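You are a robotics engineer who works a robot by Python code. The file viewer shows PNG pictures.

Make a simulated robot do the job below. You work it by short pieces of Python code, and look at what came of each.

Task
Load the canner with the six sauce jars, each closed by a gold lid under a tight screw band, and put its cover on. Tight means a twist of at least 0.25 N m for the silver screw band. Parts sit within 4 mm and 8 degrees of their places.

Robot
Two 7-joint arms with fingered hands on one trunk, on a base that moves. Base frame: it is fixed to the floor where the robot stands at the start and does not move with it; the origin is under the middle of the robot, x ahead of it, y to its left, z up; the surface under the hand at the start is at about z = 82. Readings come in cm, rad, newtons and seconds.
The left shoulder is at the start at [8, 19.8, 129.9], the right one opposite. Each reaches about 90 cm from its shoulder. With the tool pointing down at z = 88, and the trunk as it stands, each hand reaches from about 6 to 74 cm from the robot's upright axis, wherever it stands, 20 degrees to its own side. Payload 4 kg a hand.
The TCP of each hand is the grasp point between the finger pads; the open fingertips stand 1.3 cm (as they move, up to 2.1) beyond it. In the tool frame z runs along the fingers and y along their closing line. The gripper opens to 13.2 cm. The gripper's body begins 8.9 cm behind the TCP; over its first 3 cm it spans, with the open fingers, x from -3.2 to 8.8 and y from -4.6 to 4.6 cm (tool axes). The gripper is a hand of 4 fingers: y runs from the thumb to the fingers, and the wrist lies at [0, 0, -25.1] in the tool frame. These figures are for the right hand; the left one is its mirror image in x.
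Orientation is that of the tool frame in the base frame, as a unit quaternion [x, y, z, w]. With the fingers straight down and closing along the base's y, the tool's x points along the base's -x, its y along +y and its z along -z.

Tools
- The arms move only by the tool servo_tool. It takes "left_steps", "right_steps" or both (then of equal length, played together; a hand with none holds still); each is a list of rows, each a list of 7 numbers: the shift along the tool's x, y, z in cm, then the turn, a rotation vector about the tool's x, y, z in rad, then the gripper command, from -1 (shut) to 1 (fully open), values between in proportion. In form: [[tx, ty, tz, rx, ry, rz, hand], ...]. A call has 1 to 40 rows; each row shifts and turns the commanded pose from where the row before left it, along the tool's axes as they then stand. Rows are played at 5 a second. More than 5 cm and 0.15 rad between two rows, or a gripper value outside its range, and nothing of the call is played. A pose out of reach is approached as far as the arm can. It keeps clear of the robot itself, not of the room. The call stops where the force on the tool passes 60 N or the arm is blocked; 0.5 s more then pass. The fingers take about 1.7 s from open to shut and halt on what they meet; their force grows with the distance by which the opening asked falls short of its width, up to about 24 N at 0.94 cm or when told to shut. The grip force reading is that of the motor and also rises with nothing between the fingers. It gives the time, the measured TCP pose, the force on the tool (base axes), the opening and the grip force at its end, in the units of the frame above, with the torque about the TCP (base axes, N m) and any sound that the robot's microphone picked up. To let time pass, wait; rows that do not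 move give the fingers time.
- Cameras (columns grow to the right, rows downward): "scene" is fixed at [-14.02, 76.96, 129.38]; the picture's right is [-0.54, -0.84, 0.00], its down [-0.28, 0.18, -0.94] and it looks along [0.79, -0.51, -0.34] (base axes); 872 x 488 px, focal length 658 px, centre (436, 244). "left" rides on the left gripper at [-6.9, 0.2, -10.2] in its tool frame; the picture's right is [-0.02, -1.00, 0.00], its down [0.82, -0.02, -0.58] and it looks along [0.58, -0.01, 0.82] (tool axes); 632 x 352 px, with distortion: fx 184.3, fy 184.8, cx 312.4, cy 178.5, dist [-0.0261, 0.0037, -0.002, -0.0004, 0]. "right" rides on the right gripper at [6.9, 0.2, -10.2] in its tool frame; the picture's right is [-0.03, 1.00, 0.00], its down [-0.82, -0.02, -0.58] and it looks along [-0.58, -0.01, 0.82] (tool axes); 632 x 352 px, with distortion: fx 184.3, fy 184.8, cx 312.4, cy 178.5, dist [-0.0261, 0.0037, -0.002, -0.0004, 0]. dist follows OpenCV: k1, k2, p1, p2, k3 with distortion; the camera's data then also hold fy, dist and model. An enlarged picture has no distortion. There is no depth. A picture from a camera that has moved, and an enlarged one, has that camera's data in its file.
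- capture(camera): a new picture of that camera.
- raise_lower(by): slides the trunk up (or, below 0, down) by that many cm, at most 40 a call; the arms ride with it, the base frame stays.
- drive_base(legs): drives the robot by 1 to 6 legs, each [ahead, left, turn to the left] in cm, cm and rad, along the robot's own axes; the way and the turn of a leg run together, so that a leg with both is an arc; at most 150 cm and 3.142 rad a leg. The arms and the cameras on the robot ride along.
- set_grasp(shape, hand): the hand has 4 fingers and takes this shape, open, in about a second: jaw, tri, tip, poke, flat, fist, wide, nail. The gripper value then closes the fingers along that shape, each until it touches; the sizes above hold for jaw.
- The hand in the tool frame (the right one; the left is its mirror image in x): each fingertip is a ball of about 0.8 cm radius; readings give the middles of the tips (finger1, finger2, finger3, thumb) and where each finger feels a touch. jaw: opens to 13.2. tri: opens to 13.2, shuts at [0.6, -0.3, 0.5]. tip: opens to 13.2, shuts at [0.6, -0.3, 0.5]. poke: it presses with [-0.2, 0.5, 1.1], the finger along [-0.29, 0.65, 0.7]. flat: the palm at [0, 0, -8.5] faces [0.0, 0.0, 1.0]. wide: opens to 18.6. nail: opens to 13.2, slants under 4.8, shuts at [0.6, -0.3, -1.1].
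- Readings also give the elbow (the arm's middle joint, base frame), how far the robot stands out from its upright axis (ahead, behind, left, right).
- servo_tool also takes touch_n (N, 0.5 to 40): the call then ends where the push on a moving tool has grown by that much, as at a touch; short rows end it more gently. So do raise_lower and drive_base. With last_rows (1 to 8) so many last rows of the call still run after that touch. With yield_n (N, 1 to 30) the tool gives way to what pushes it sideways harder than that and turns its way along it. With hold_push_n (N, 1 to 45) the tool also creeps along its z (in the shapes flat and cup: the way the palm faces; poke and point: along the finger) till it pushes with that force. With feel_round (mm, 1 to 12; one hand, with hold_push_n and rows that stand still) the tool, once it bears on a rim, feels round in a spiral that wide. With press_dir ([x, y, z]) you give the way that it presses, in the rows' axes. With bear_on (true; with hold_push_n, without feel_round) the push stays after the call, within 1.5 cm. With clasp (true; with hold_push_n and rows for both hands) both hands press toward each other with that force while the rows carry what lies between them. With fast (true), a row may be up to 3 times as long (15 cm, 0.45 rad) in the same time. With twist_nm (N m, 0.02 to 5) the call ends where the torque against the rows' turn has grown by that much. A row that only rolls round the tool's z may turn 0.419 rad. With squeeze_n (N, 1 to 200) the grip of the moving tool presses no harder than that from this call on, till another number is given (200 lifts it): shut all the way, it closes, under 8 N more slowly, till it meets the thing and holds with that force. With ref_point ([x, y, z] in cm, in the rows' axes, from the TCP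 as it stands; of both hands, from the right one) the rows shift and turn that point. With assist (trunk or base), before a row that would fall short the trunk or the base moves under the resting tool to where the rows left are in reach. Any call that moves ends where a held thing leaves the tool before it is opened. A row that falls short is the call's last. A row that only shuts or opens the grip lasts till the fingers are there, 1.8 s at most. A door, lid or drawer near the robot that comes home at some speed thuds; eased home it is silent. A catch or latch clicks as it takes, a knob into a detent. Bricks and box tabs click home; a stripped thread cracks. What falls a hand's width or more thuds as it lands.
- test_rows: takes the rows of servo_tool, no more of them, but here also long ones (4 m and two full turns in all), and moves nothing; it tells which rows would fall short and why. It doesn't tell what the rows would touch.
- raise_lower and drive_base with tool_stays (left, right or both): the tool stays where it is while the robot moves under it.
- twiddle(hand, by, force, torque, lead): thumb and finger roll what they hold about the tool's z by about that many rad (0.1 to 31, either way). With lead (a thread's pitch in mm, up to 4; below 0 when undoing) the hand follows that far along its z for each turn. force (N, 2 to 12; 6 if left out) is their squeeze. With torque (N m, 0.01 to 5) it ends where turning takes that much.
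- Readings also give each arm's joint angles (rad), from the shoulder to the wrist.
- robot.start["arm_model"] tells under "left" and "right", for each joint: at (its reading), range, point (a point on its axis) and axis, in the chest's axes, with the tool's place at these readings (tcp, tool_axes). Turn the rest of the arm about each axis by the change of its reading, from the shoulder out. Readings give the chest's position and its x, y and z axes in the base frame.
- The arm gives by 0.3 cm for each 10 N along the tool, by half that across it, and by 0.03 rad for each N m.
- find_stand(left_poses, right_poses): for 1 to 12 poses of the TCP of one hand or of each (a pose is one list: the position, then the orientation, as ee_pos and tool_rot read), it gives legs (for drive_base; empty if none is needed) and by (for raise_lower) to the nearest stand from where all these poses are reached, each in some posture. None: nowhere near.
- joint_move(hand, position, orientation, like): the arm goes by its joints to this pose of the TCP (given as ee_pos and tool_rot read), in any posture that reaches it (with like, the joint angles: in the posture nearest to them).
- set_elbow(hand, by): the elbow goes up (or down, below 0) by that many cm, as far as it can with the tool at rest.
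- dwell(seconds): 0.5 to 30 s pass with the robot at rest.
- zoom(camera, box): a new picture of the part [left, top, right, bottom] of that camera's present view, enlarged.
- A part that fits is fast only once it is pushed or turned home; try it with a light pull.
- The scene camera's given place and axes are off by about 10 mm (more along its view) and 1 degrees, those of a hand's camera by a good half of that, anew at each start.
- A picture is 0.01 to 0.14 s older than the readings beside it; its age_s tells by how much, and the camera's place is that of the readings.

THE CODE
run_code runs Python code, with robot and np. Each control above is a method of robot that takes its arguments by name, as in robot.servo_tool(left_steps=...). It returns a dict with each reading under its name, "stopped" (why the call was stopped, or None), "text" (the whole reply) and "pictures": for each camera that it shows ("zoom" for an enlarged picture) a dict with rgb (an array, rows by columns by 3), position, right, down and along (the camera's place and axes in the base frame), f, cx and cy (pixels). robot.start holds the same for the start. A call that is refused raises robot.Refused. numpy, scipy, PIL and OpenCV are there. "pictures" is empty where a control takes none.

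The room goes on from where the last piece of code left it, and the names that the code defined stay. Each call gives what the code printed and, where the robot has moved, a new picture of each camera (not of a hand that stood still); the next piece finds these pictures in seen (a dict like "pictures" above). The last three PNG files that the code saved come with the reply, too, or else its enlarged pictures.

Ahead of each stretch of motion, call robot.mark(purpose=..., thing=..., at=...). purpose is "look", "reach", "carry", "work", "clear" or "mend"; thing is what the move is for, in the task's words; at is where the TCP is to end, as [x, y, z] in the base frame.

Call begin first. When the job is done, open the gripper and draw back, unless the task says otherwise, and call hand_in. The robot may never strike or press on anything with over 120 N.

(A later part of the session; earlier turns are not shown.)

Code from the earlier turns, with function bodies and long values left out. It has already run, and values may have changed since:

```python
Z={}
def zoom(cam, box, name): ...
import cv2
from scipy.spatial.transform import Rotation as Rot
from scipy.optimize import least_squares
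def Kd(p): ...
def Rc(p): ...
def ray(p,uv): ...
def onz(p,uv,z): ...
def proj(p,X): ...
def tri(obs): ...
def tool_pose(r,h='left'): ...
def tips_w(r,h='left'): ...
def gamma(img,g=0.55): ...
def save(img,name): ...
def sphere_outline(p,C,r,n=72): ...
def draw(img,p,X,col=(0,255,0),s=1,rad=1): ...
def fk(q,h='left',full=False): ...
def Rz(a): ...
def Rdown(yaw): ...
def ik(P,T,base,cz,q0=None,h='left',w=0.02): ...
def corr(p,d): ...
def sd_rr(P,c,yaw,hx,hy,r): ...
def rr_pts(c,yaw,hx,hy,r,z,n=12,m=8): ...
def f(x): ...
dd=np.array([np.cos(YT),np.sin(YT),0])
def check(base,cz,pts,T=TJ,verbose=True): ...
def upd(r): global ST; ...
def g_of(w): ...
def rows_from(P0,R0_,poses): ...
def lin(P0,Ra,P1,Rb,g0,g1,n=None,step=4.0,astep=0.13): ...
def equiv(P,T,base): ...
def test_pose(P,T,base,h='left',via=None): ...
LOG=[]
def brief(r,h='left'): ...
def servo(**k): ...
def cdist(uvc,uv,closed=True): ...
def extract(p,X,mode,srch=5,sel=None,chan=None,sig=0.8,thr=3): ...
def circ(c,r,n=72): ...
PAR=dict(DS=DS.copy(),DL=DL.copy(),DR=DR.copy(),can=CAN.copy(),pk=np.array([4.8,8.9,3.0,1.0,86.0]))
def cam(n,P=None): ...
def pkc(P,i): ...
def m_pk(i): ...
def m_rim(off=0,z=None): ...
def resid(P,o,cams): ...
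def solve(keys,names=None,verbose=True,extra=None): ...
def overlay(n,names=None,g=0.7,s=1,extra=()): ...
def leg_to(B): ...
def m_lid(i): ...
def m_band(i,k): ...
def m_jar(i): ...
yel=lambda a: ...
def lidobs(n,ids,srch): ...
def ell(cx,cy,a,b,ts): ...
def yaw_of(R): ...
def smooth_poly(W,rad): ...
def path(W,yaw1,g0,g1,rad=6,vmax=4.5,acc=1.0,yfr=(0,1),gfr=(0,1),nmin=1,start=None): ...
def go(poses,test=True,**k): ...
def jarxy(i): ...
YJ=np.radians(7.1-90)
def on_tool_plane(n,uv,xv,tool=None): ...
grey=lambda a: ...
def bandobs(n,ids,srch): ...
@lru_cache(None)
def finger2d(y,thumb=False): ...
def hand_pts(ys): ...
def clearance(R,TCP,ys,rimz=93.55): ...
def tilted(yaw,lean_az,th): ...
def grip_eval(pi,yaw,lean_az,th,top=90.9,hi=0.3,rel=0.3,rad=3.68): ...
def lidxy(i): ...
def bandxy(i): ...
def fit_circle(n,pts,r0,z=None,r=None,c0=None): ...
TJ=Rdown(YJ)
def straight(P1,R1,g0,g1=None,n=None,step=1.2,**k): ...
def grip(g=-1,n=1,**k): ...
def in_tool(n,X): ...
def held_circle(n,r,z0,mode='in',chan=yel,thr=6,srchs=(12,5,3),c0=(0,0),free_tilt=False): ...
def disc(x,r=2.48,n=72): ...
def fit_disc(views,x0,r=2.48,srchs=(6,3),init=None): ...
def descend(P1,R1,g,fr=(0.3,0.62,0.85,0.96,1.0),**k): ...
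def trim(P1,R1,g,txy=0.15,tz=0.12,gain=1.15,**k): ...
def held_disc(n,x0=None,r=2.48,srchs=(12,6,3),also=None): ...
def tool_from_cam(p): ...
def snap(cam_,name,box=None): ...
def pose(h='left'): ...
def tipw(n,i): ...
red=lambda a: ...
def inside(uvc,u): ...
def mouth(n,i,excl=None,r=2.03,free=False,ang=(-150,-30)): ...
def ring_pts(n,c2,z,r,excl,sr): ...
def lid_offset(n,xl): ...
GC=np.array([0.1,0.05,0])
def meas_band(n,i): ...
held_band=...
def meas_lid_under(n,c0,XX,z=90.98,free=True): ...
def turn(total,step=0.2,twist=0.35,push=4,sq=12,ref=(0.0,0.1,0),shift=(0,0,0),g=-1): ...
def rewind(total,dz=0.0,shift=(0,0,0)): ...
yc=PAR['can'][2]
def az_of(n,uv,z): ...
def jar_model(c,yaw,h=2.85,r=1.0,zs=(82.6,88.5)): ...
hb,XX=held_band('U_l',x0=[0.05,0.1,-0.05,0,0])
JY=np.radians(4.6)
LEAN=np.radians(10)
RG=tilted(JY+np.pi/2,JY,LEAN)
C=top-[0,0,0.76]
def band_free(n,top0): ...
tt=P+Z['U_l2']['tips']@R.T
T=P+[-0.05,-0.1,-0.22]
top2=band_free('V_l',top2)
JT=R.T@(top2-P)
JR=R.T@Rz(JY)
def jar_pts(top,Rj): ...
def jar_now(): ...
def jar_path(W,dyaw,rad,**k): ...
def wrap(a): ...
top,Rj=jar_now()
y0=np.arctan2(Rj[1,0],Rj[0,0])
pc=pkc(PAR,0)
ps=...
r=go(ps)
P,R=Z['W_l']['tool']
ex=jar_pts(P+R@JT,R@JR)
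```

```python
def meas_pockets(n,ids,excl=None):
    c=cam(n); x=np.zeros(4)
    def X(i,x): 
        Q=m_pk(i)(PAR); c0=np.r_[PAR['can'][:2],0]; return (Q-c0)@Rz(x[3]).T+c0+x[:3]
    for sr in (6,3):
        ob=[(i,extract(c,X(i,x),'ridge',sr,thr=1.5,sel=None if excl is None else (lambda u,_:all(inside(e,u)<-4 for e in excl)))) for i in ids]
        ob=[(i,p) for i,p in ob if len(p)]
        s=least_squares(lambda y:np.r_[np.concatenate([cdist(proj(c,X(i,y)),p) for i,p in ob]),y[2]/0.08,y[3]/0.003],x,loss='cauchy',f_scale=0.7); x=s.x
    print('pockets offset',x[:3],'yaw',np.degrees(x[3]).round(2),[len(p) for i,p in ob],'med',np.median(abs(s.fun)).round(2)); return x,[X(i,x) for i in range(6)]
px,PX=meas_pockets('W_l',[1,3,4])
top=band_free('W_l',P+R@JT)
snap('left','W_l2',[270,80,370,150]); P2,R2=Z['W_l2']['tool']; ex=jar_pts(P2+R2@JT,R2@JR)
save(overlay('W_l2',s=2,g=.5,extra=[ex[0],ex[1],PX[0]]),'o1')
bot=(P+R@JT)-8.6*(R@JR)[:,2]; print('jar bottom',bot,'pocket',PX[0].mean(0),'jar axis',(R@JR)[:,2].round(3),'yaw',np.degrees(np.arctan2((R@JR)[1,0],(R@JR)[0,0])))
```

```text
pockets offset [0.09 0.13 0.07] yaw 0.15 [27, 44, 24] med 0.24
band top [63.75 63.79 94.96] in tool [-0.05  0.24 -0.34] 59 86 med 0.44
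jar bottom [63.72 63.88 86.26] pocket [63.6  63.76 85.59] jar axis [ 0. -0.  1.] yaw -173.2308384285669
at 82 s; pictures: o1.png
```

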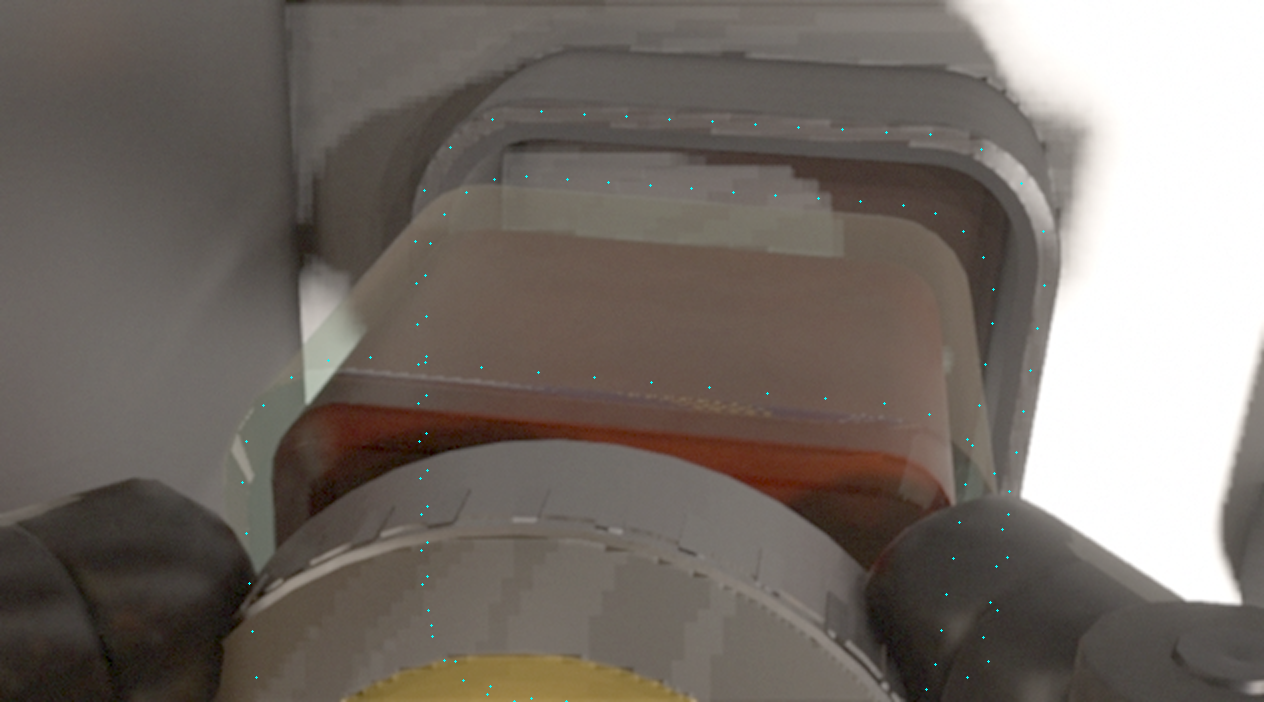

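```python
def fit_jar(n,bot_px,sh_px,top):
    c=cam(n); P,R=Z[n]['tool']; Rj0=R@JR
    def f(y):
        Rj=Rot.from_rotvec(y).as_matrix()@Rj0; E=jar_pts(top,Rj)
        return np.r_[cdist(proj(c,E[0]),np.array(bot_px,float)),0.5*cdist(proj(c,E[1]),np.array(sh_px,float)) if len(sh_px) else [],y/0.05]
    s=least_squares(f,np.zeros(3),loss='soft_l1'); Rj=Rot.from_rotvec(s.x).as_matrix()@Rj0
    print('rot deg',np.degrees(s.x),'res',s.fun.round(1),'bottom',top-8.6*Rj[:,2],'axis',Rj[:,2].round(3),'yaw',np.degrees(np.arctan2(Rj[1,0],Rj[0,0])).round(1)); return Rj
Rj=fit_jar('W_l2',np.array([(470,184),(600,192),(800,208),(900,218),(945,245),(965,275),(435,200)])/2-.25,np.array([(500,382),(700,402),(900,421),(225,470),(250,408)])/2-.25,top)
JT=R.T@(top-P); JR=R.T@Rj
pc=PX[0].mean(0)[:2]-0.03*dd[:2]; Rt=Rz(yc+np.pi+px[3])@JR.T
def hand_for(topw): return np.array(topw)-Rt@JT
ps=[(hand_for(np.r_[pc,top[2]]),Rt,-1)]*2
r=go(ps)
snap('left','X_l',[225,0,425,200]); P,R=Z['X_l']['tool']; px,PX=meas_pockets('X_l',[1,3,4]); top=band_free('X_l',P+R@JT)
bot=(P+R@JT)-8.6*(R@JR)[:,2]; print('jar bottom',bot,'pocket',PX[0].mean(0))
snap('left','X_l2',[270,80,370,150]); ex=jar_pts(P+R@JT,R@JR); save(overlay('X_l2',s=2,g=.5,extra=[ex[0],ex[1],PX[0]]),'o1')
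```

```text
rot deg [ 1.01 -1.32 -1.05] res [ 0.2 -1.6 -0.6  0.5  0.3  0.8  2.  -3.8 -3.8 -2.6  1.3 -0.5  0.4 -0.5 -0.4] bottom [63.93 63.97 86.36] axis [-0.02 -0.02  1.  ] yaw -174.3
t=83.1 stop=None P=[63.58 63.6  94.91] yaw=-81.5 zax=[0.149, 0.005, -0.989] F=[0.4, 0.2, -3.1] Tq=[0.0, -0.01, -0.01] w=3.84 gf=18.2 q=[1.503, 0.59, 0.867, 0.326, 0.862, -2.117, -0.22] cz=129.12
   > left_touch: [[-1.61, 2.45, 0.35], [1.57, 2.42, 0.45], [1.61, -2.27, 0.51], [-1.61, -2.16, 0.55]]
   > left joints allow a turn about the tool's z of: [2.967, -3.316]
pockets offset [0.19 0.1  0.18] yaw 0.13 [28, 40, 29] med 0.23
band top [63.7  63.73 95.12] in tool [-0.01  0.23 -0.27] 56 85 med 0.49
jar bottom [63.75 63.67 86.59] pocket [63.71 63.73 85.69]
at 83 s; pictures: scene, o1.png
```

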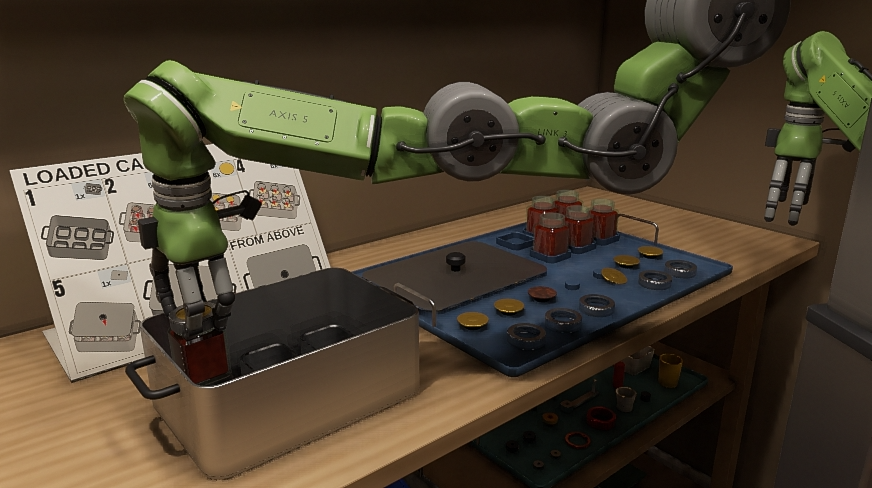

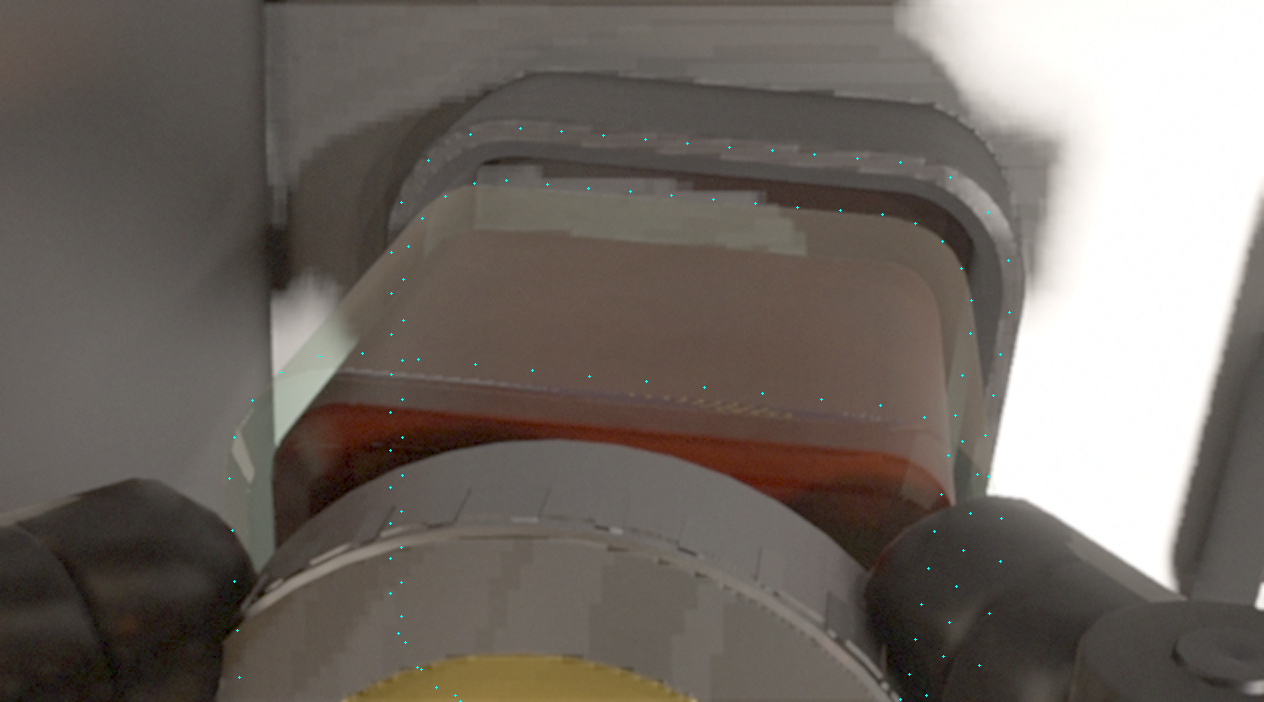

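```python
P0,Ra=pose()
ps=[(P0-[0.03*min(1,z),0,z],Ra,-1) for z in (0.35,0.7,1.05,1.4,1.9,2.4,2.9,3.3,3.6,3.8,4.0,4.15,4.3,4.45,4.6)]
r=go(ps,touch_n=5); print('went down',P0[2]-pose()[0][2], r['left_fingertips'])
snap('left','Y_l',[130,60,430,260]); P,R=Z['Y_l']['tool']
tp=Z['Y_l']['tips']; print('model clearance',clearance(R,P-[0.19,0.1,0.15],np.abs(tp[:,1])))
save(overlay('Y_l',s=2,g=.6,extra=[m_rim(-0.27)(PAR)]),'o1')
snap('scene','Y_s',[135,275,285,380]); save(gamma(Z['Y_s']['rgb'],.6),'o2')
```

```text
t=86.1 stop=stopped in row 12 (left hand): the force on the tool changed by as much as was asked; the commanded pose now lies on the row's line, as far along as the tool got P=[63.53 63.66 91.03] yaw=-81.6 zax=[0.149, 0.011, -0.989] F=[1.2, 0.0, -1.3] Tq=[0.02, -0.05, -0.02] w=3.84 gf=18.6 q=[1.504, 0.567, 0.794, 0.36, 0.806, -2.021, -0.286] cz=129.11
   > left_touch: [[-1.59, 2.4, 0.39], [1.65, 2.32, 0.43], [1.6, -2.19, 0.47], [-1.59, -2.2, 0.55]]
   > left joints allow a turn about the tool's z of: [2.793, -3.316]
   > stopped in row 12 (left hand): the force on the tool changed by as much as was asked; the commanded pose now lies on the row's line, as far along as the tool got
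went down 3.739494461890885 [[-1.81, 2.75, 0.58], [1.74, 2.74, 0.46], [1.83, -2.69, 0.51], [-1.86, -2.54, 0.49]]
model clearance 0.7054554579142335
at 86 s; pictures: scene, left, o1.png, o2.png
```

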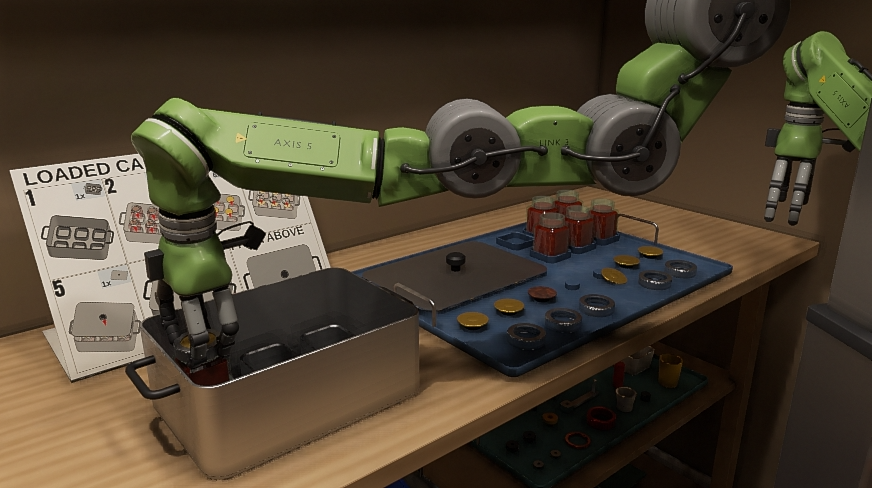

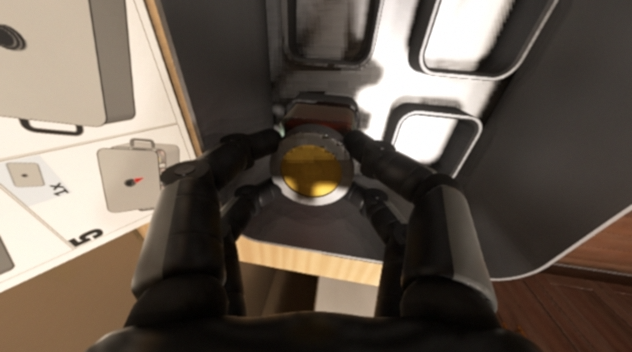

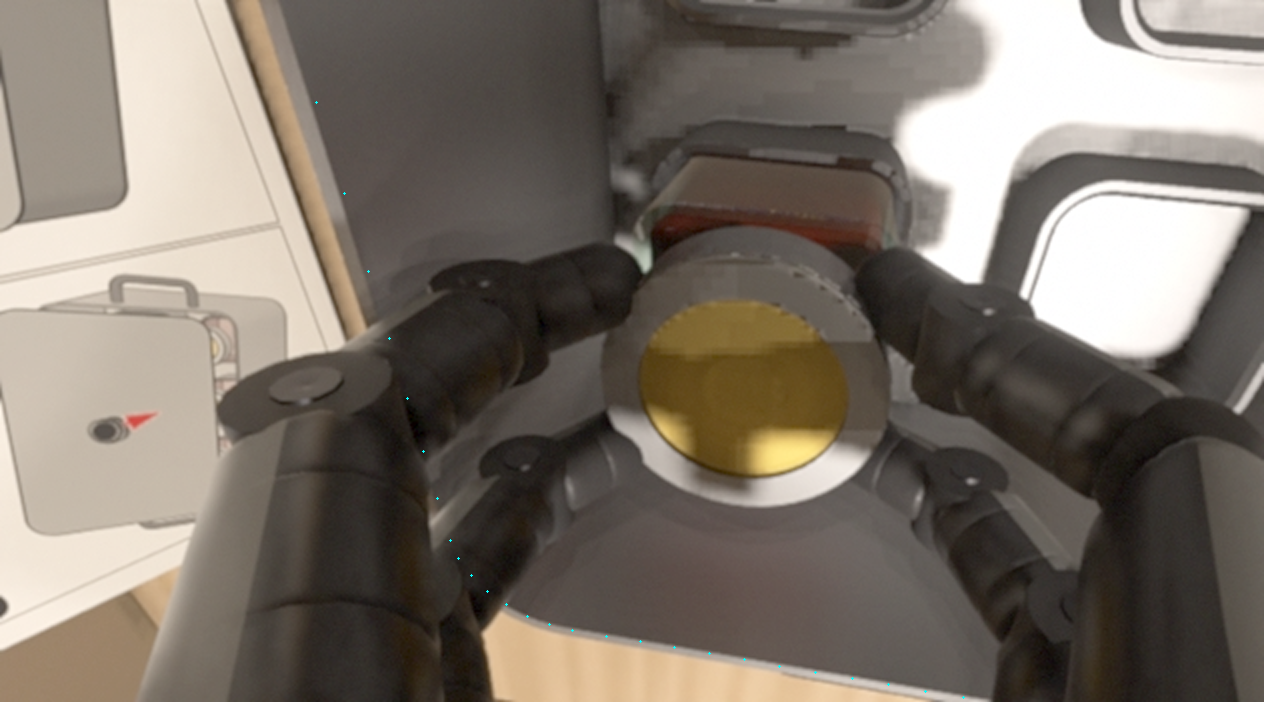

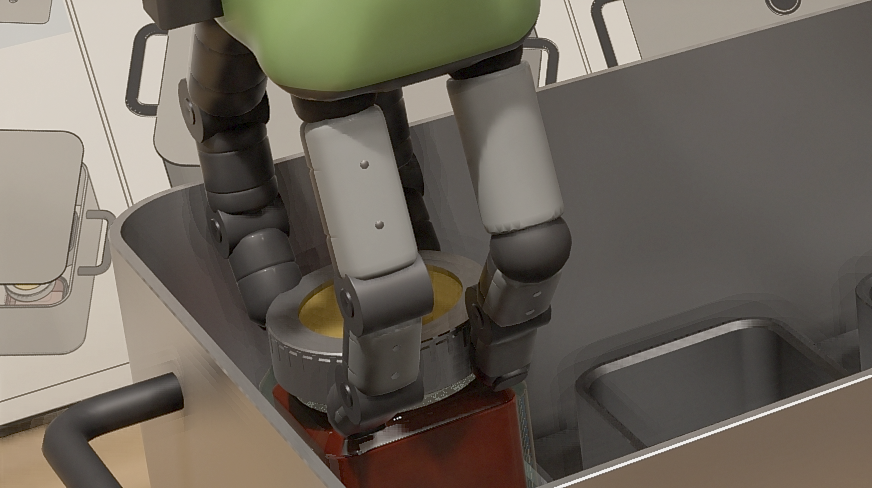

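```python
c=cam('X_l2'); pcx=PX[0].mean(0)
s=least_squares(lambda z:cdist(proj(c,rr_pts(pcx[:2],yc,3.32,3.32,1.45,z[0])),np.array([(560,72),(700,84),(900,101)])/2-.25),[82.6]); print('floor z in that picture',s.x,'pocket top there',pcx[2],'depth',pcx[2]-s.x)
snap('left','Y_l3',[225,0,425,200]); P,R=Z['Y_l3']['tool']; px,PX=meas_pockets('Y_l3',[1,3,4]); top=band_free('Y_l3',P+R@JT)
print('jar bottom below pocket top',PX[0].mean(0)[2]-(top[2]-8.6),'xy',top[:2]-PX[0].mean(0)[:2])
```

```text
floor z in that picture [83.14] pocket top there 85.6905787962947 depth [2.55]
pockets offset [ 0.18 -0.01  0.11] yaw 0.32 [26, 34, 20] med 0.21
band top [63.57 63.58 91.4 ] in tool [-0.02  0.24 -0.29] 54 82 med 0.43
jar bottom below pocket top 2.827474589447462 xy [-0.09 -0.05]
at 86 s; pictures: 375_zoom.png
```

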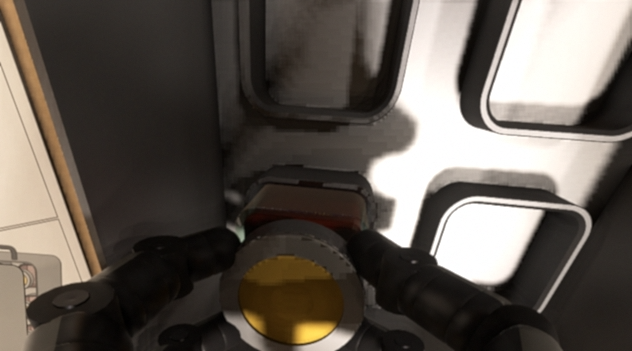

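```python
print('tray handle leg',onz(cam('s_tips'),(277,445),82.7), tri([(cam('s_tips'),(262,308)),(cam('s_tips'),(262,308))]) if False else onz(cam('s_tips'),(268,312),86.5))
def release_and_rise(w=4.8,rise=5.5):
    P0,Ra=pose(); robot.mark(purpose='clear',thing='sauce jar',at=list(P0+[0,0,rise]))
    ps=[(P0,Ra,g_of(4.35)),(P0,Ra,g_of(w)),(P0,Ra,g_of(w))]+[(P0+[0,0,z],Ra,g_of(w)) for z in (0.4,1.2,2.5,4.0,rise)]
    return ps
GW=g_of(5.5)
pre=release_and_rise()
L=np.r_[lidxy(1),0]-TJ@GC
ps=path([pre[-1][0]+[0.3,-3,1.5],np.r_[67,36,97.5],np.r_[L[:2],90.5],np.r_[L[:2],86.4]],YJ,g_of(4.8),GW,rad=[2.5,10,3],acc=1.0,start=pre[-1][:2])
r=go(pre)
robot.mark(purpose='reach',thing='gold lid',at=[*lidxy(1),84.05])
ps=path([pose()[0]+[0.3,-3,1.5],np.r_[67,36,97.5],np.r_[L[:2],90.5],np.r_[L[:2],86.4]],YJ,g_of(4.8),GW,rad=[2.5,10,3],acc=0.9)
r=go(ps)
def meas_lid(n,i,z=83.87):
    c=cam(n); x=np.r_[lidxy(i),z]
    for sr in (12,5,3):
        pts=extract(c,circ(x,2.47,90),'in',sr,chan=yel,thr=6)
        s=least_squares(lambda y:np.r_[cdist(proj(c,circ(y,2.47,120)),pts)],x,loss='cauchy',f_scale=0.7); x=s.x
    print('lid',x,'vs model',x-np.r_[lidxy(i),z],len(pts),'med',np.median(abs(s.fun)).round(2)); return x
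snap('left','a_l',[235,70,405,210]); xl=meas_lid('a_l',1)
save(gamma(snap('scene','a_s',[135,275,285,380])['rgb'],.6),'o2')
```

```text
tray handle leg [65.58 28.4  82.7 ] [66.86 27.92 86.5 ]
t=88.8 stop=None P=[63.52 63.67 96.55] yaw=-81.5 zax=[0.145, 0.004, -0.989] F=[0.4, 0.6, 0.9] Tq=[-0.02, 0.0, -0.01] w=4.81 gf=0.1 q=[1.503, 0.613, 0.902, 0.29, 0.88, -2.152, -0.197] cz=129.09
   > left joints allow a turn about the tool's z of: [3.142, -3.142]
Traceback (most recent call last):
  File "code65", line 14, in <module>
    r=go(ps)
  File "code20", line 33, in go
    if not t.startswith('every'): raise RuntimeError(t)
                                  ^^^^^^^^^^^^^^^^^^^^^
RuntimeError: left hand would fall short: row 11, 12, 13 (row 11: the arm would meet the robot's body; short by 1.8 cm and 0.0 rad; another posture of the arm reaches the last pose; with assist the robot looks for a place from which the rows are in reach)
at 89 s; pictures: scene, left
```

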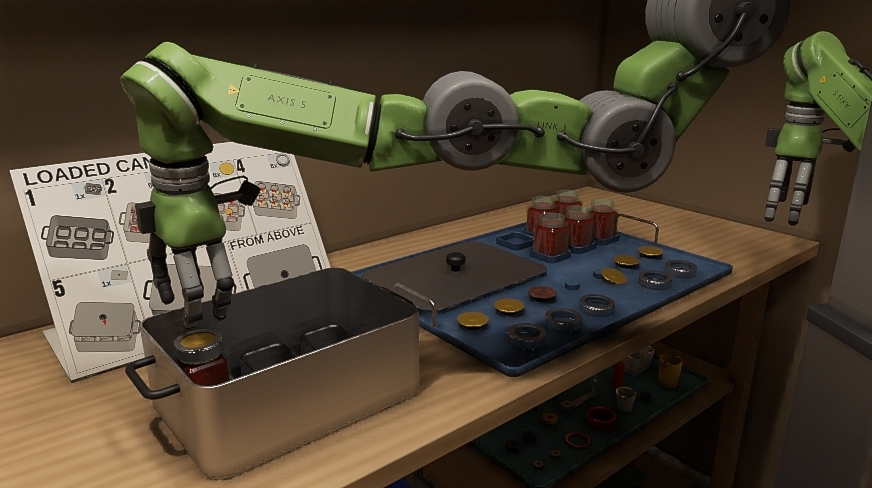

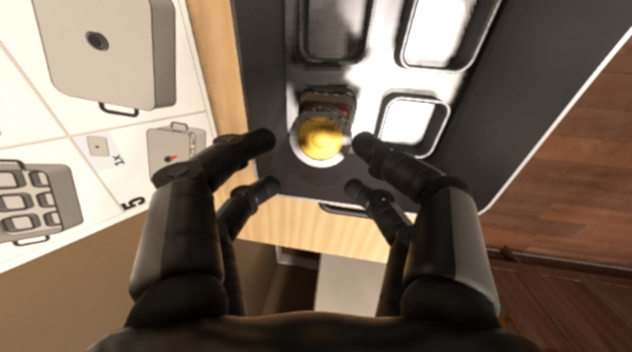

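```python
robot.mark(purpose='reach',thing='gold lid',at=[*lidxy(1),84.05])
r=upd(robot.raise_lower(by=5.5)); brief(r)
ps=path([np.r_[69,36,98.5],np.r_[L[:2]+[1,2],90.5],np.r_[L[:2],88.5],np.r_[L[:2],86.4]],YJ,g_of(4.8),GW,rad=[10,3,2],acc=0.9)
r=go(ps)
def meas_lid(n,i,z=83.87):
    c=cam(n); x=np.r_[lidxy(i),z]
    for sr in (12,5,3):
        pts=extract(c,circ(x,2.47,90),'in',sr,chan=yel,thr=6)
        s=least_squares(lambda y:np.r_[cdist(proj(c,circ(y,2.47,120)),pts)],x,loss='cauchy',f_scale=0.7); x=s.x
    print('lid',x,'vs model',x-np.r_[lidxy(i),z],len(pts),'med',np.median(abs(s.fun)).round(2)); return x
snap('left','a_l',[235,70,405,210]); xl=meas_lid('a_l',1)
save(gamma(snap('scene','a_s',[135,275,285,380])['rgb'],.6),'o2')
```

```text
t=90.1 stop=None P=[ 63.55  63.51 102.06] yaw=-81.5 zax=[0.145, 0.004, -0.989] F=[0.2, -0.2, 0.2] Tq=[-0.01, -0.01, 0.0] w=4.81 gf=0.0 q=[1.503, 0.614, 0.897, 0.297, 0.887, -2.162, -0.19] cz=134.46
t=95.0 stop=None P=[63.68 15.29 86.36] yaw=-82.5 zax=[0.005, 0.003, -1.0] F=[-1.0, -0.3, -0.1] Tq=[-0.05, 0.0, -0.02] w=5.53 gf=0.0 q=[0.494, -0.721, 1.093, 1.442, 0.819, -2.272, 0.84] cz=134.73
   > left joints allow a turn about the tool's z of: [4.189, -0.175]
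lid [63.51 15.41 83.8 ] vs model [-0.05  0.11 -0.07] 90 med 0.02
at 95 s; pictures: scene, right, left, o2.png
```

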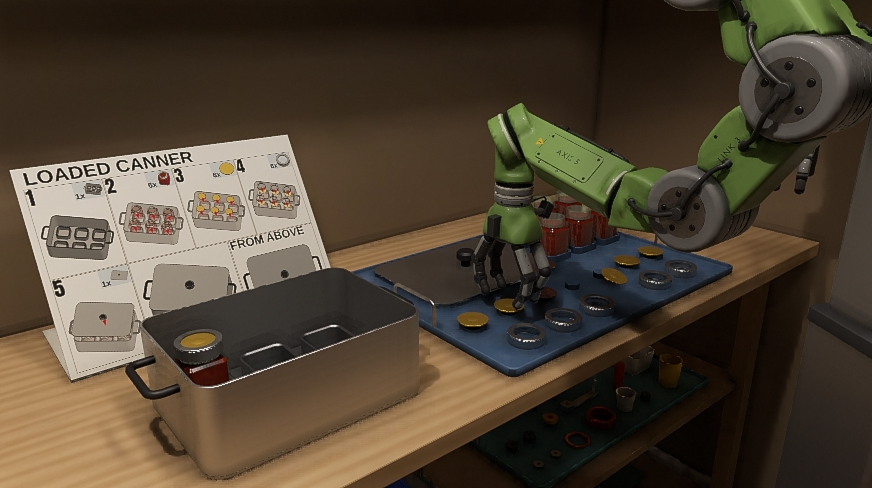

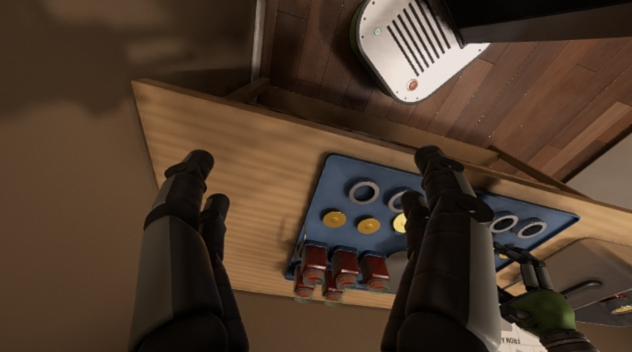

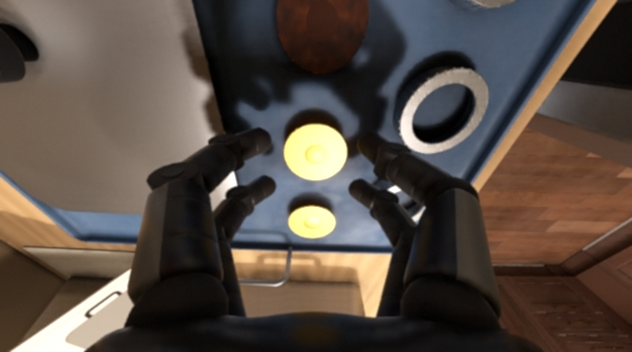

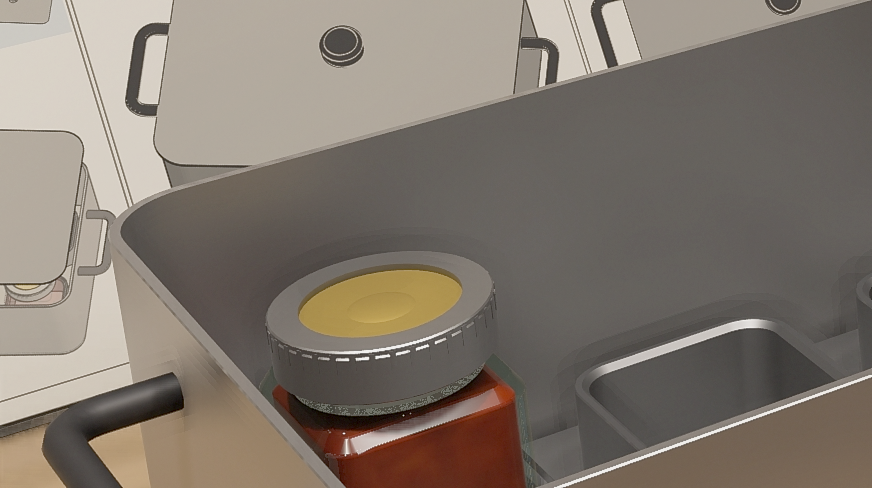

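```python
p=snap('scene','a_cover',[350,225,560,343]); save(np.vstack([gamma(Z['B_cover']['rgb'],.6),gamma(p['rgb'],.6)]),'o1')
p=snap('left','a_full'); save(cv2.resize(gamma(p['rgb'],.7),None,fx=2,fy=2,interpolation=cv2.INTER_CUBIC),'o2')
print(LOG[-1]['text'])
```

```text
time: 95.0
left_ee_pos: [63.68, 15.29, 86.36]
left_tool_rot: [0.66, 0.752, 0.003, 0.001]
left_force: [-1.0, -0.3, -0.1]
left_wrist_torque: [-0.05, 0.0, -0.02]
left_width: 5.53
left_grasp_force: 0.0
left_shape: jaw
left_fingertips: [[-1.8, 3.51, 0.55], [1.79, 3.44, 0.51], [1.8, -3.48, 0.42], [-1.79, -3.65, 0.55]]
left_joint angles: [0.494, -0.721, 1.093, 1.442, 0.819, -2.272, 0.84]
left_elbow: [33.3, 11.6, 108.05]
right_ee_pos: [49.77, -36.91, 101.32]
right_tool_rot: [-0.206, 0.979, 0.0, 0.001]
right_force: [0.0, 0.1, 0.0]
right_wrist_torque: [0.01, 0.02, 0.0]
right_width: 13.21
right_grasp_force: 0.0
right_shape: jaw
right_fingertips: [[1.81, 7.41, 0.5], [-1.83, 7.37, 0.5], [-1.8, -7.5, 0.5], [1.76, -7.44, 0.5]]
right_joint angles: [0.005, -0.785, 1.681, 1.175, 1.827, 2.88, -0.546]
right_elbow: [23.28, -26.3, 115.3]
left joints allow a turn about the tool's z of: [4.189, -0.175]
trunk travel left (down, up): [-75.6, 8.4]
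robot x, y, heading: [19.76, -3.11, -0.386]
stands out: [48.0, 27.5, 39.4, 27.6]
chest position: [20.26, -3.3, 134.73]
chest axes: [[0.9274, -0.3741, -0.001], [0.3741, 0.9274, -0.0002], [0.001, -0.0002, 1.0]]
at 95 s; pictures: o1.png, o2.png
```

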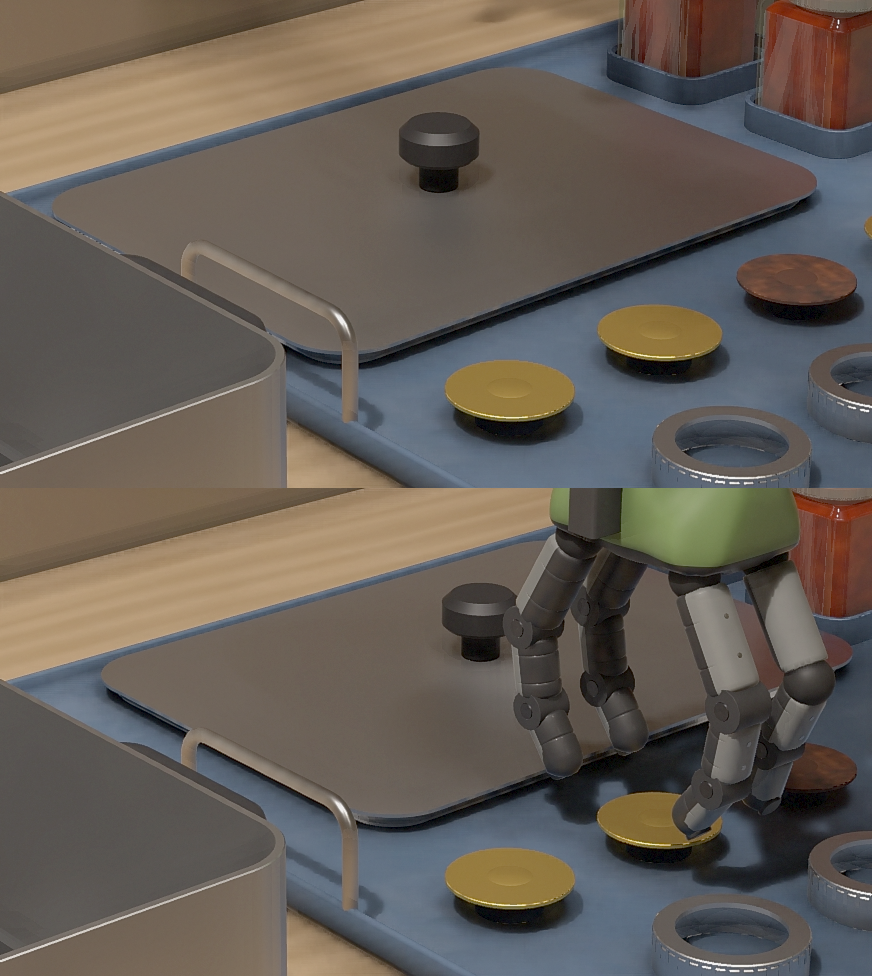

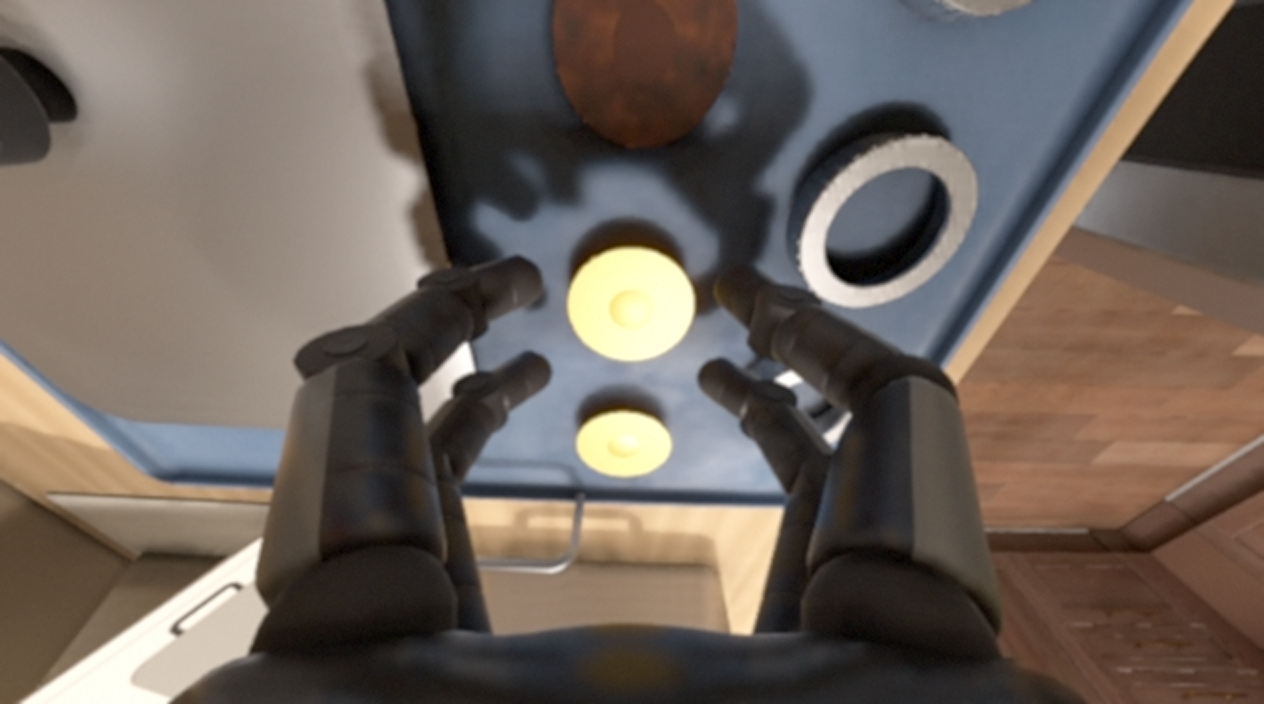

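```python
print('knob before',onz(cam('B_cover'),(439,124),86.7),'now',onz(cam('a_cover'),(482,106),86.7))
snap('scene','a_jars',[485,183,630,264]); snap('scene','a_can',[130,255,430,423])
im1=overlay('a_jars',g=.6,extra=[m_jar(i)(PAR) for i in range(6)]); im2=overlay('a_can',g=.6,extra=[m_rim()(PAR),m_pk(1)(PAR),m_pk(2)(PAR)])
snap('scene','a_parts',[440,230,720,387]); im3=overlay('a_parts',g=.6,extra=[m_lid(i)(PAR)[::2] for i in range(7)]+[m_band(i,0)(PAR)[::2] for i in range(6)])
save(im1,'o1');save(im2,'o2');save(im3,'o3')
```

```text
knob before [81.07 13.96 86.7 ] now [81.93 11.05 86.7 ]
at 95 s; pictures: o1.png, o2.png, o3.png
```

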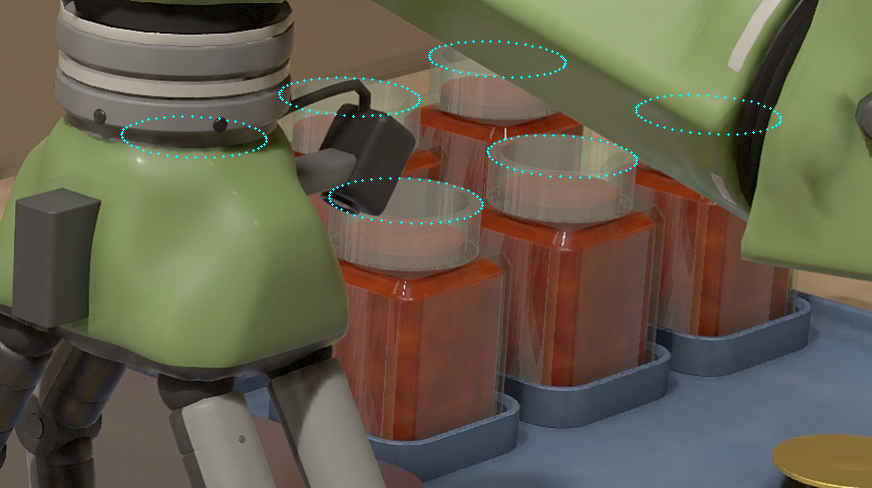

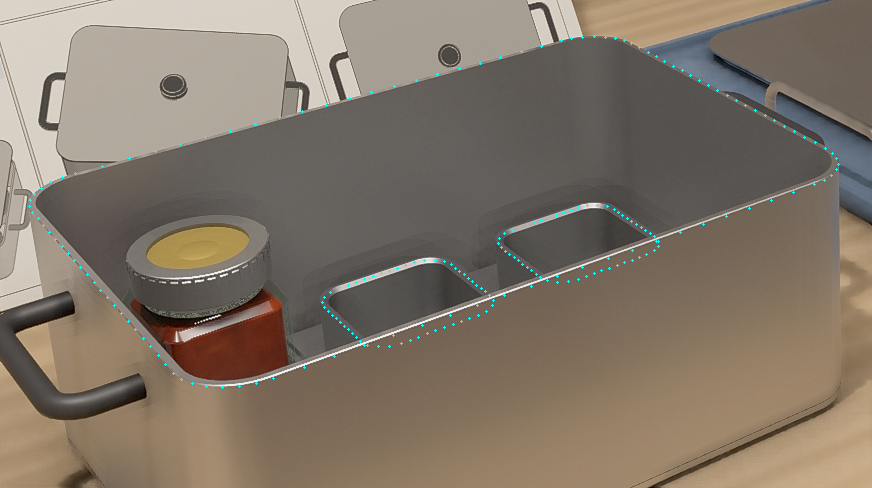

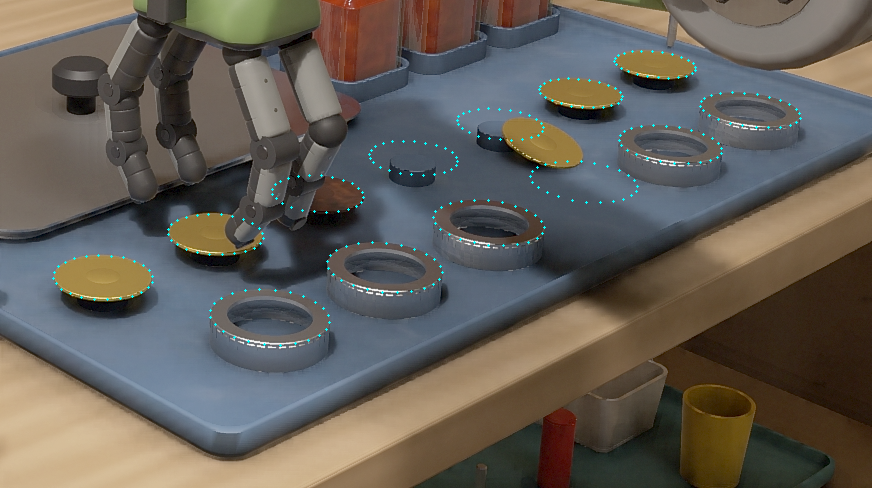

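```python
GL=g_of(3.2)
def pick_lid(xl,R=TJ,tag='b'):
    T=xl+[0,0,0.16]-R@GC
    r=descend(T,R,GW)
    if r['stopped']: return None
    r=grip(GL,squeeze_n=2); 
    snap('left',tag+'_g',[235,110,405,240]); x=held_disc(tag+'_g')
    save(overlay(tag+'_g',s=2,extra=[disc(x)])[40:560,250:950],'o1')
    return x
x=pick_lid(xl)
```

```text
t=96.4 stop=None P=[63.7  15.28 84.01] yaw=-83.1 zax=[-0.003, -0.003, -1.0] F=[0.4, -0.1, 1.9] Tq=[0.0, -0.04, 0.03] w=5.53 gf=0.1 q=[0.503, -0.684, 1.026, 1.415, 0.777, -2.197, 0.778] cz=134.74
   > left_touch: [-, [1.83, 3.61, 1.43], -, -]
   > left joints allow a turn about the tool's z of: [4.014, -0.698]
t=97.9 stop=None P=[63.68 15.23 84.01] yaw=-83.1 zax=[-0.003, -0.003, -1.0] F=[0.6, 0.0, 0.2] Tq=[-0.04, 0.02, -0.01] w=3.13 gf=1.8 q=[0.503, -0.682, 1.026, 1.415, 0.777, -2.197, 0.777] cz=134.73
   > left_touch: [[-1.67, 1.99, 1.39], -, -, -]
   > left joints allow a turn about the tool's z of: [4.014, -0.698]
tips [[-1.76, 2.08, 0.53], [1.86, 2.19, 0.36], [1.75, -2.19, 0.56], [-1.81, -2.21, 0.52]]
disc [63.91 15.42 84.16] tilt 10.0 down az -176.8 rms 0.45 [68] zrange 83.73 84.59
in tool [ 0.04  0.33 -0.17] dist,angle [(1.02, 81), (0.84, 76), (0.7, 30), (0.77, 27)]
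at 98 s; pictures: scene, left, o1.png
```

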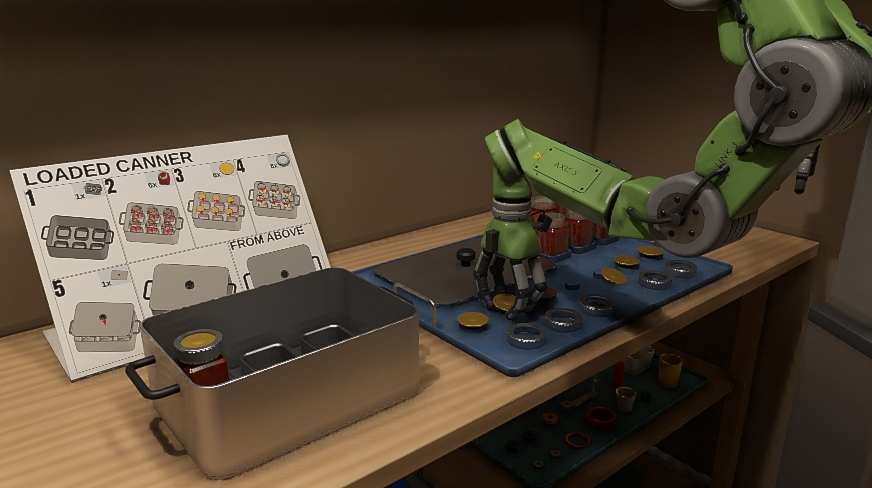

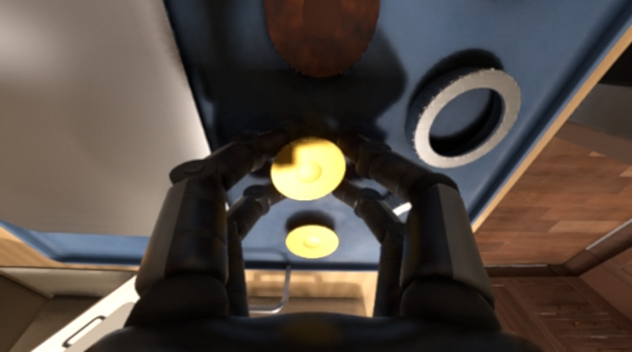

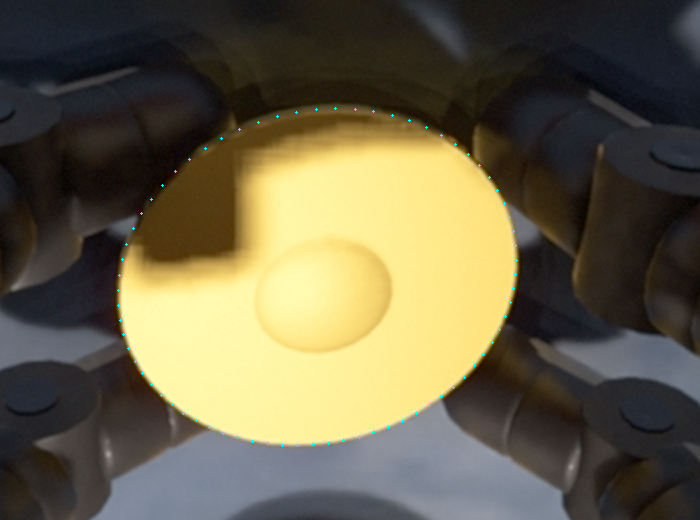

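```python
robot.mark(purpose='carry',thing='gold lid',at=[*jarxy(0),91.6])
def lift_check(x,tag,zs=(0.2,0.45,0.7,0.9)):
    for k in range(3):
        P0,Ra=pose(); r=go([(P0+[0,0,z],Ra,GL) for z in zs]); print(r['left_fingertips'])
        x=x.copy(); x[:3]+=pose()[0]-P0; snap('left',tag,[235,110,405,240]); x=held_disc(tag,x)
        if r['stopped'] is None or pose()[0][2]>84.7: break
        print('stopped early'); break
    save(overlay(tag,s=2,extra=[disc(x)])[40:560,250:950],'o1'); return x
x=lift_check(x,'b_g2')
```

```text
t=99.2 stop=stopped in row 4 (left hand): the held thing left the tool; the commanded pose is now the measured one P=[63.67 15.28 84.65] yaw=-83.0 zax=[-0.003, -0.003, -1.0] F=[0.6, 0.8, 0.7] Tq=[-0.01, 0.0, 0.01] w=3.4 gf=0.0 q=[0.504, -0.698, 1.049, 1.421, 0.792, -2.222, 0.791] cz=134.73
   > left joints allow a turn about the tool's z of: [4.014, -0.349]
   > stopped in row 4 (left hand): the held thing left the tool; the commanded pose is now the measured one
[[-1.74, 2.4, 0.47], [1.79, 2.38, 0.56], [1.8, -2.41, 0.52], [-1.8, -2.38, 0.56]]
disc [63.59 15.46 84.19] tilt 15.9 down az -177.2 rms 0.74 [70] zrange 83.51 84.87
in tool [0.1  0.14 0.48] dist,angle [(0.74, 46), (0.71, 55), (0.86, -40), (0.85, -31)]
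stopped early
at 99 s; pictures: scene, left, o1.png
```

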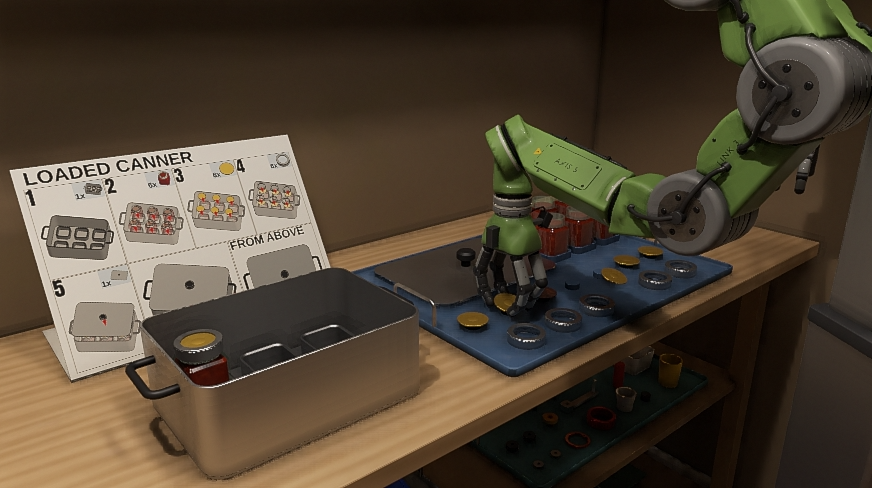

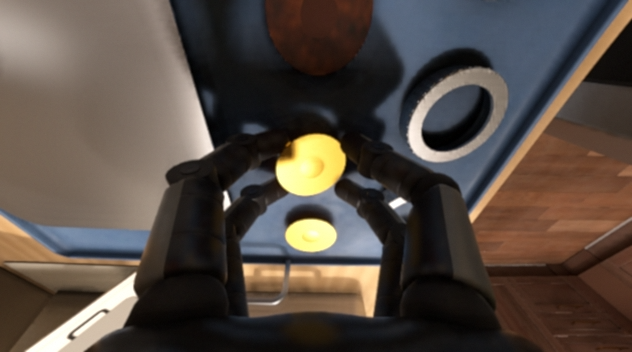

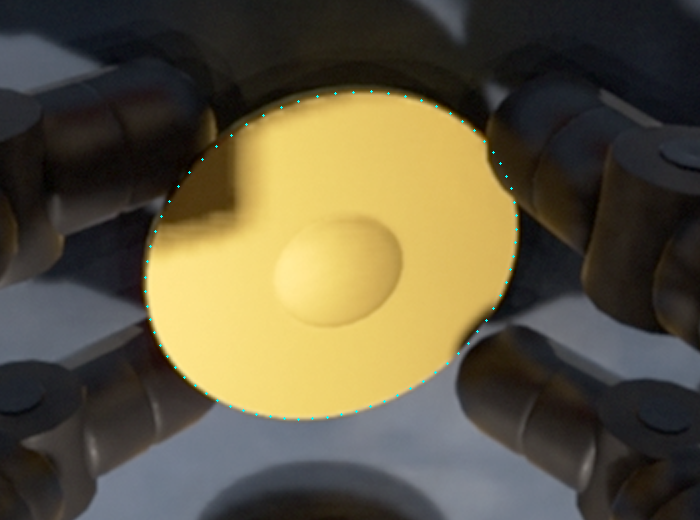

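```python
robot.mark(purpose='mend',thing='gold lid',at=[*lidxy(1),84.1])
TL=tilted(YJ,YJ+np.pi/2+np.pi,np.radians(0.8))
P0,Ra=pose()
r=go([(P0,Ra,g_of(3.8)),(P0+[0.05,0,-0.1],TL,g_of(4.4)),(P0+[0.1,0,-0.25],TL,g_of(4.9))])
snap('left','c_l',[235,110,405,240]); xl=meas_lid('c_l',1); P,R=Z['c_l']['tool']; print('in tool',R.T@(xl-P))
def seat_fingers(xl,g=g_of(4.6),dz=0.25,fr=(0.3,0.62,0.85,0.96,1.0)):
    T=xl+[0,0,dz]-TL@GC
    r=descend(T,TL,g,fr=fr)
    for k in range(2):
        if 'left_touch' not in r or all(t in(None,'-') for t in r['left_touch']): break
        P0,Ra=pose(); r=go([(P0+[0,0,0.1],TL,g)])
    return r
r=seat_fingers(xl,fr=(0.6,1.0)); print(r.get('left_touch'))
snap('left','c_l2',[235,110,405,240]); xl=meas_lid('c_l2',1); P,R=Z['c_l2']['tool']; print('in tool',R.T@(xl-P),r['left_fingertips'])
```

```text
t=100.2 stop=None P=[63.75 15.32 84.33] yaw=-82.9 zax=[0.014, 0.001, -1.0] F=[0.6, 0.7, -1.0] Tq=[0.0, 0.02, 0.0] w=4.9 gf=0.0 q=[0.501, -0.7, 1.03, 1.438, 0.768, -2.185, 0.771] cz=134.73
   > left joints allow a turn about the tool's z of: [4.014, -0.349]
lid [63.54 15.56 83.83] vs model [-0.01  0.26 -0.04] 90 med 0.04
in tool [ 0.12 -0.11  0.56]
t=100.8 stop=None P=[63.53 15.33 84.02] yaw=-82.5 zax=[0.011, 0.004, -1.0] F=[0.4, 0.8, 0.4] Tq=[0.03, 0.02, 0.01] w=4.52 gf=0.1 q=[0.503, -0.698, 1.023, 1.436, 0.759, -2.175, 0.771] cz=134.74
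   > left_touch: [-, -, [1.67, -2.94, 1.39], -]
   > left joints allow a turn about the tool's z of: [4.014, -0.524]
t=101.5 stop=None P=[63.56 15.37 84.21] yaw=-83.0 zax=[0.011, 0.004, -1.0] F=[-0.8, 0.1, 0.4] Tq=[0.02, 0.0, 0.01] w=4.68 gf=0.0 q=[0.503, -0.7, 1.026, 1.436, 0.764, -2.18, 0.766] cz=134.73
   > left joints allow a turn about the tool's z of: [4.014, -0.524]
None
lid [63.43 15.43 83.83] vs model [-0.13  0.13 -0.04] 88 med 0.22
in tool [ 0.05 -0.01  0.37] [[-1.84, 3.1, 0.56], [1.78, 3.09, 0.45], [1.82, -3.06, 0.48], [-1.78, -3.1, 0.58]]
at 101 s; pictures: scene, left, 422_zoom.png, 431_zoom.png
```

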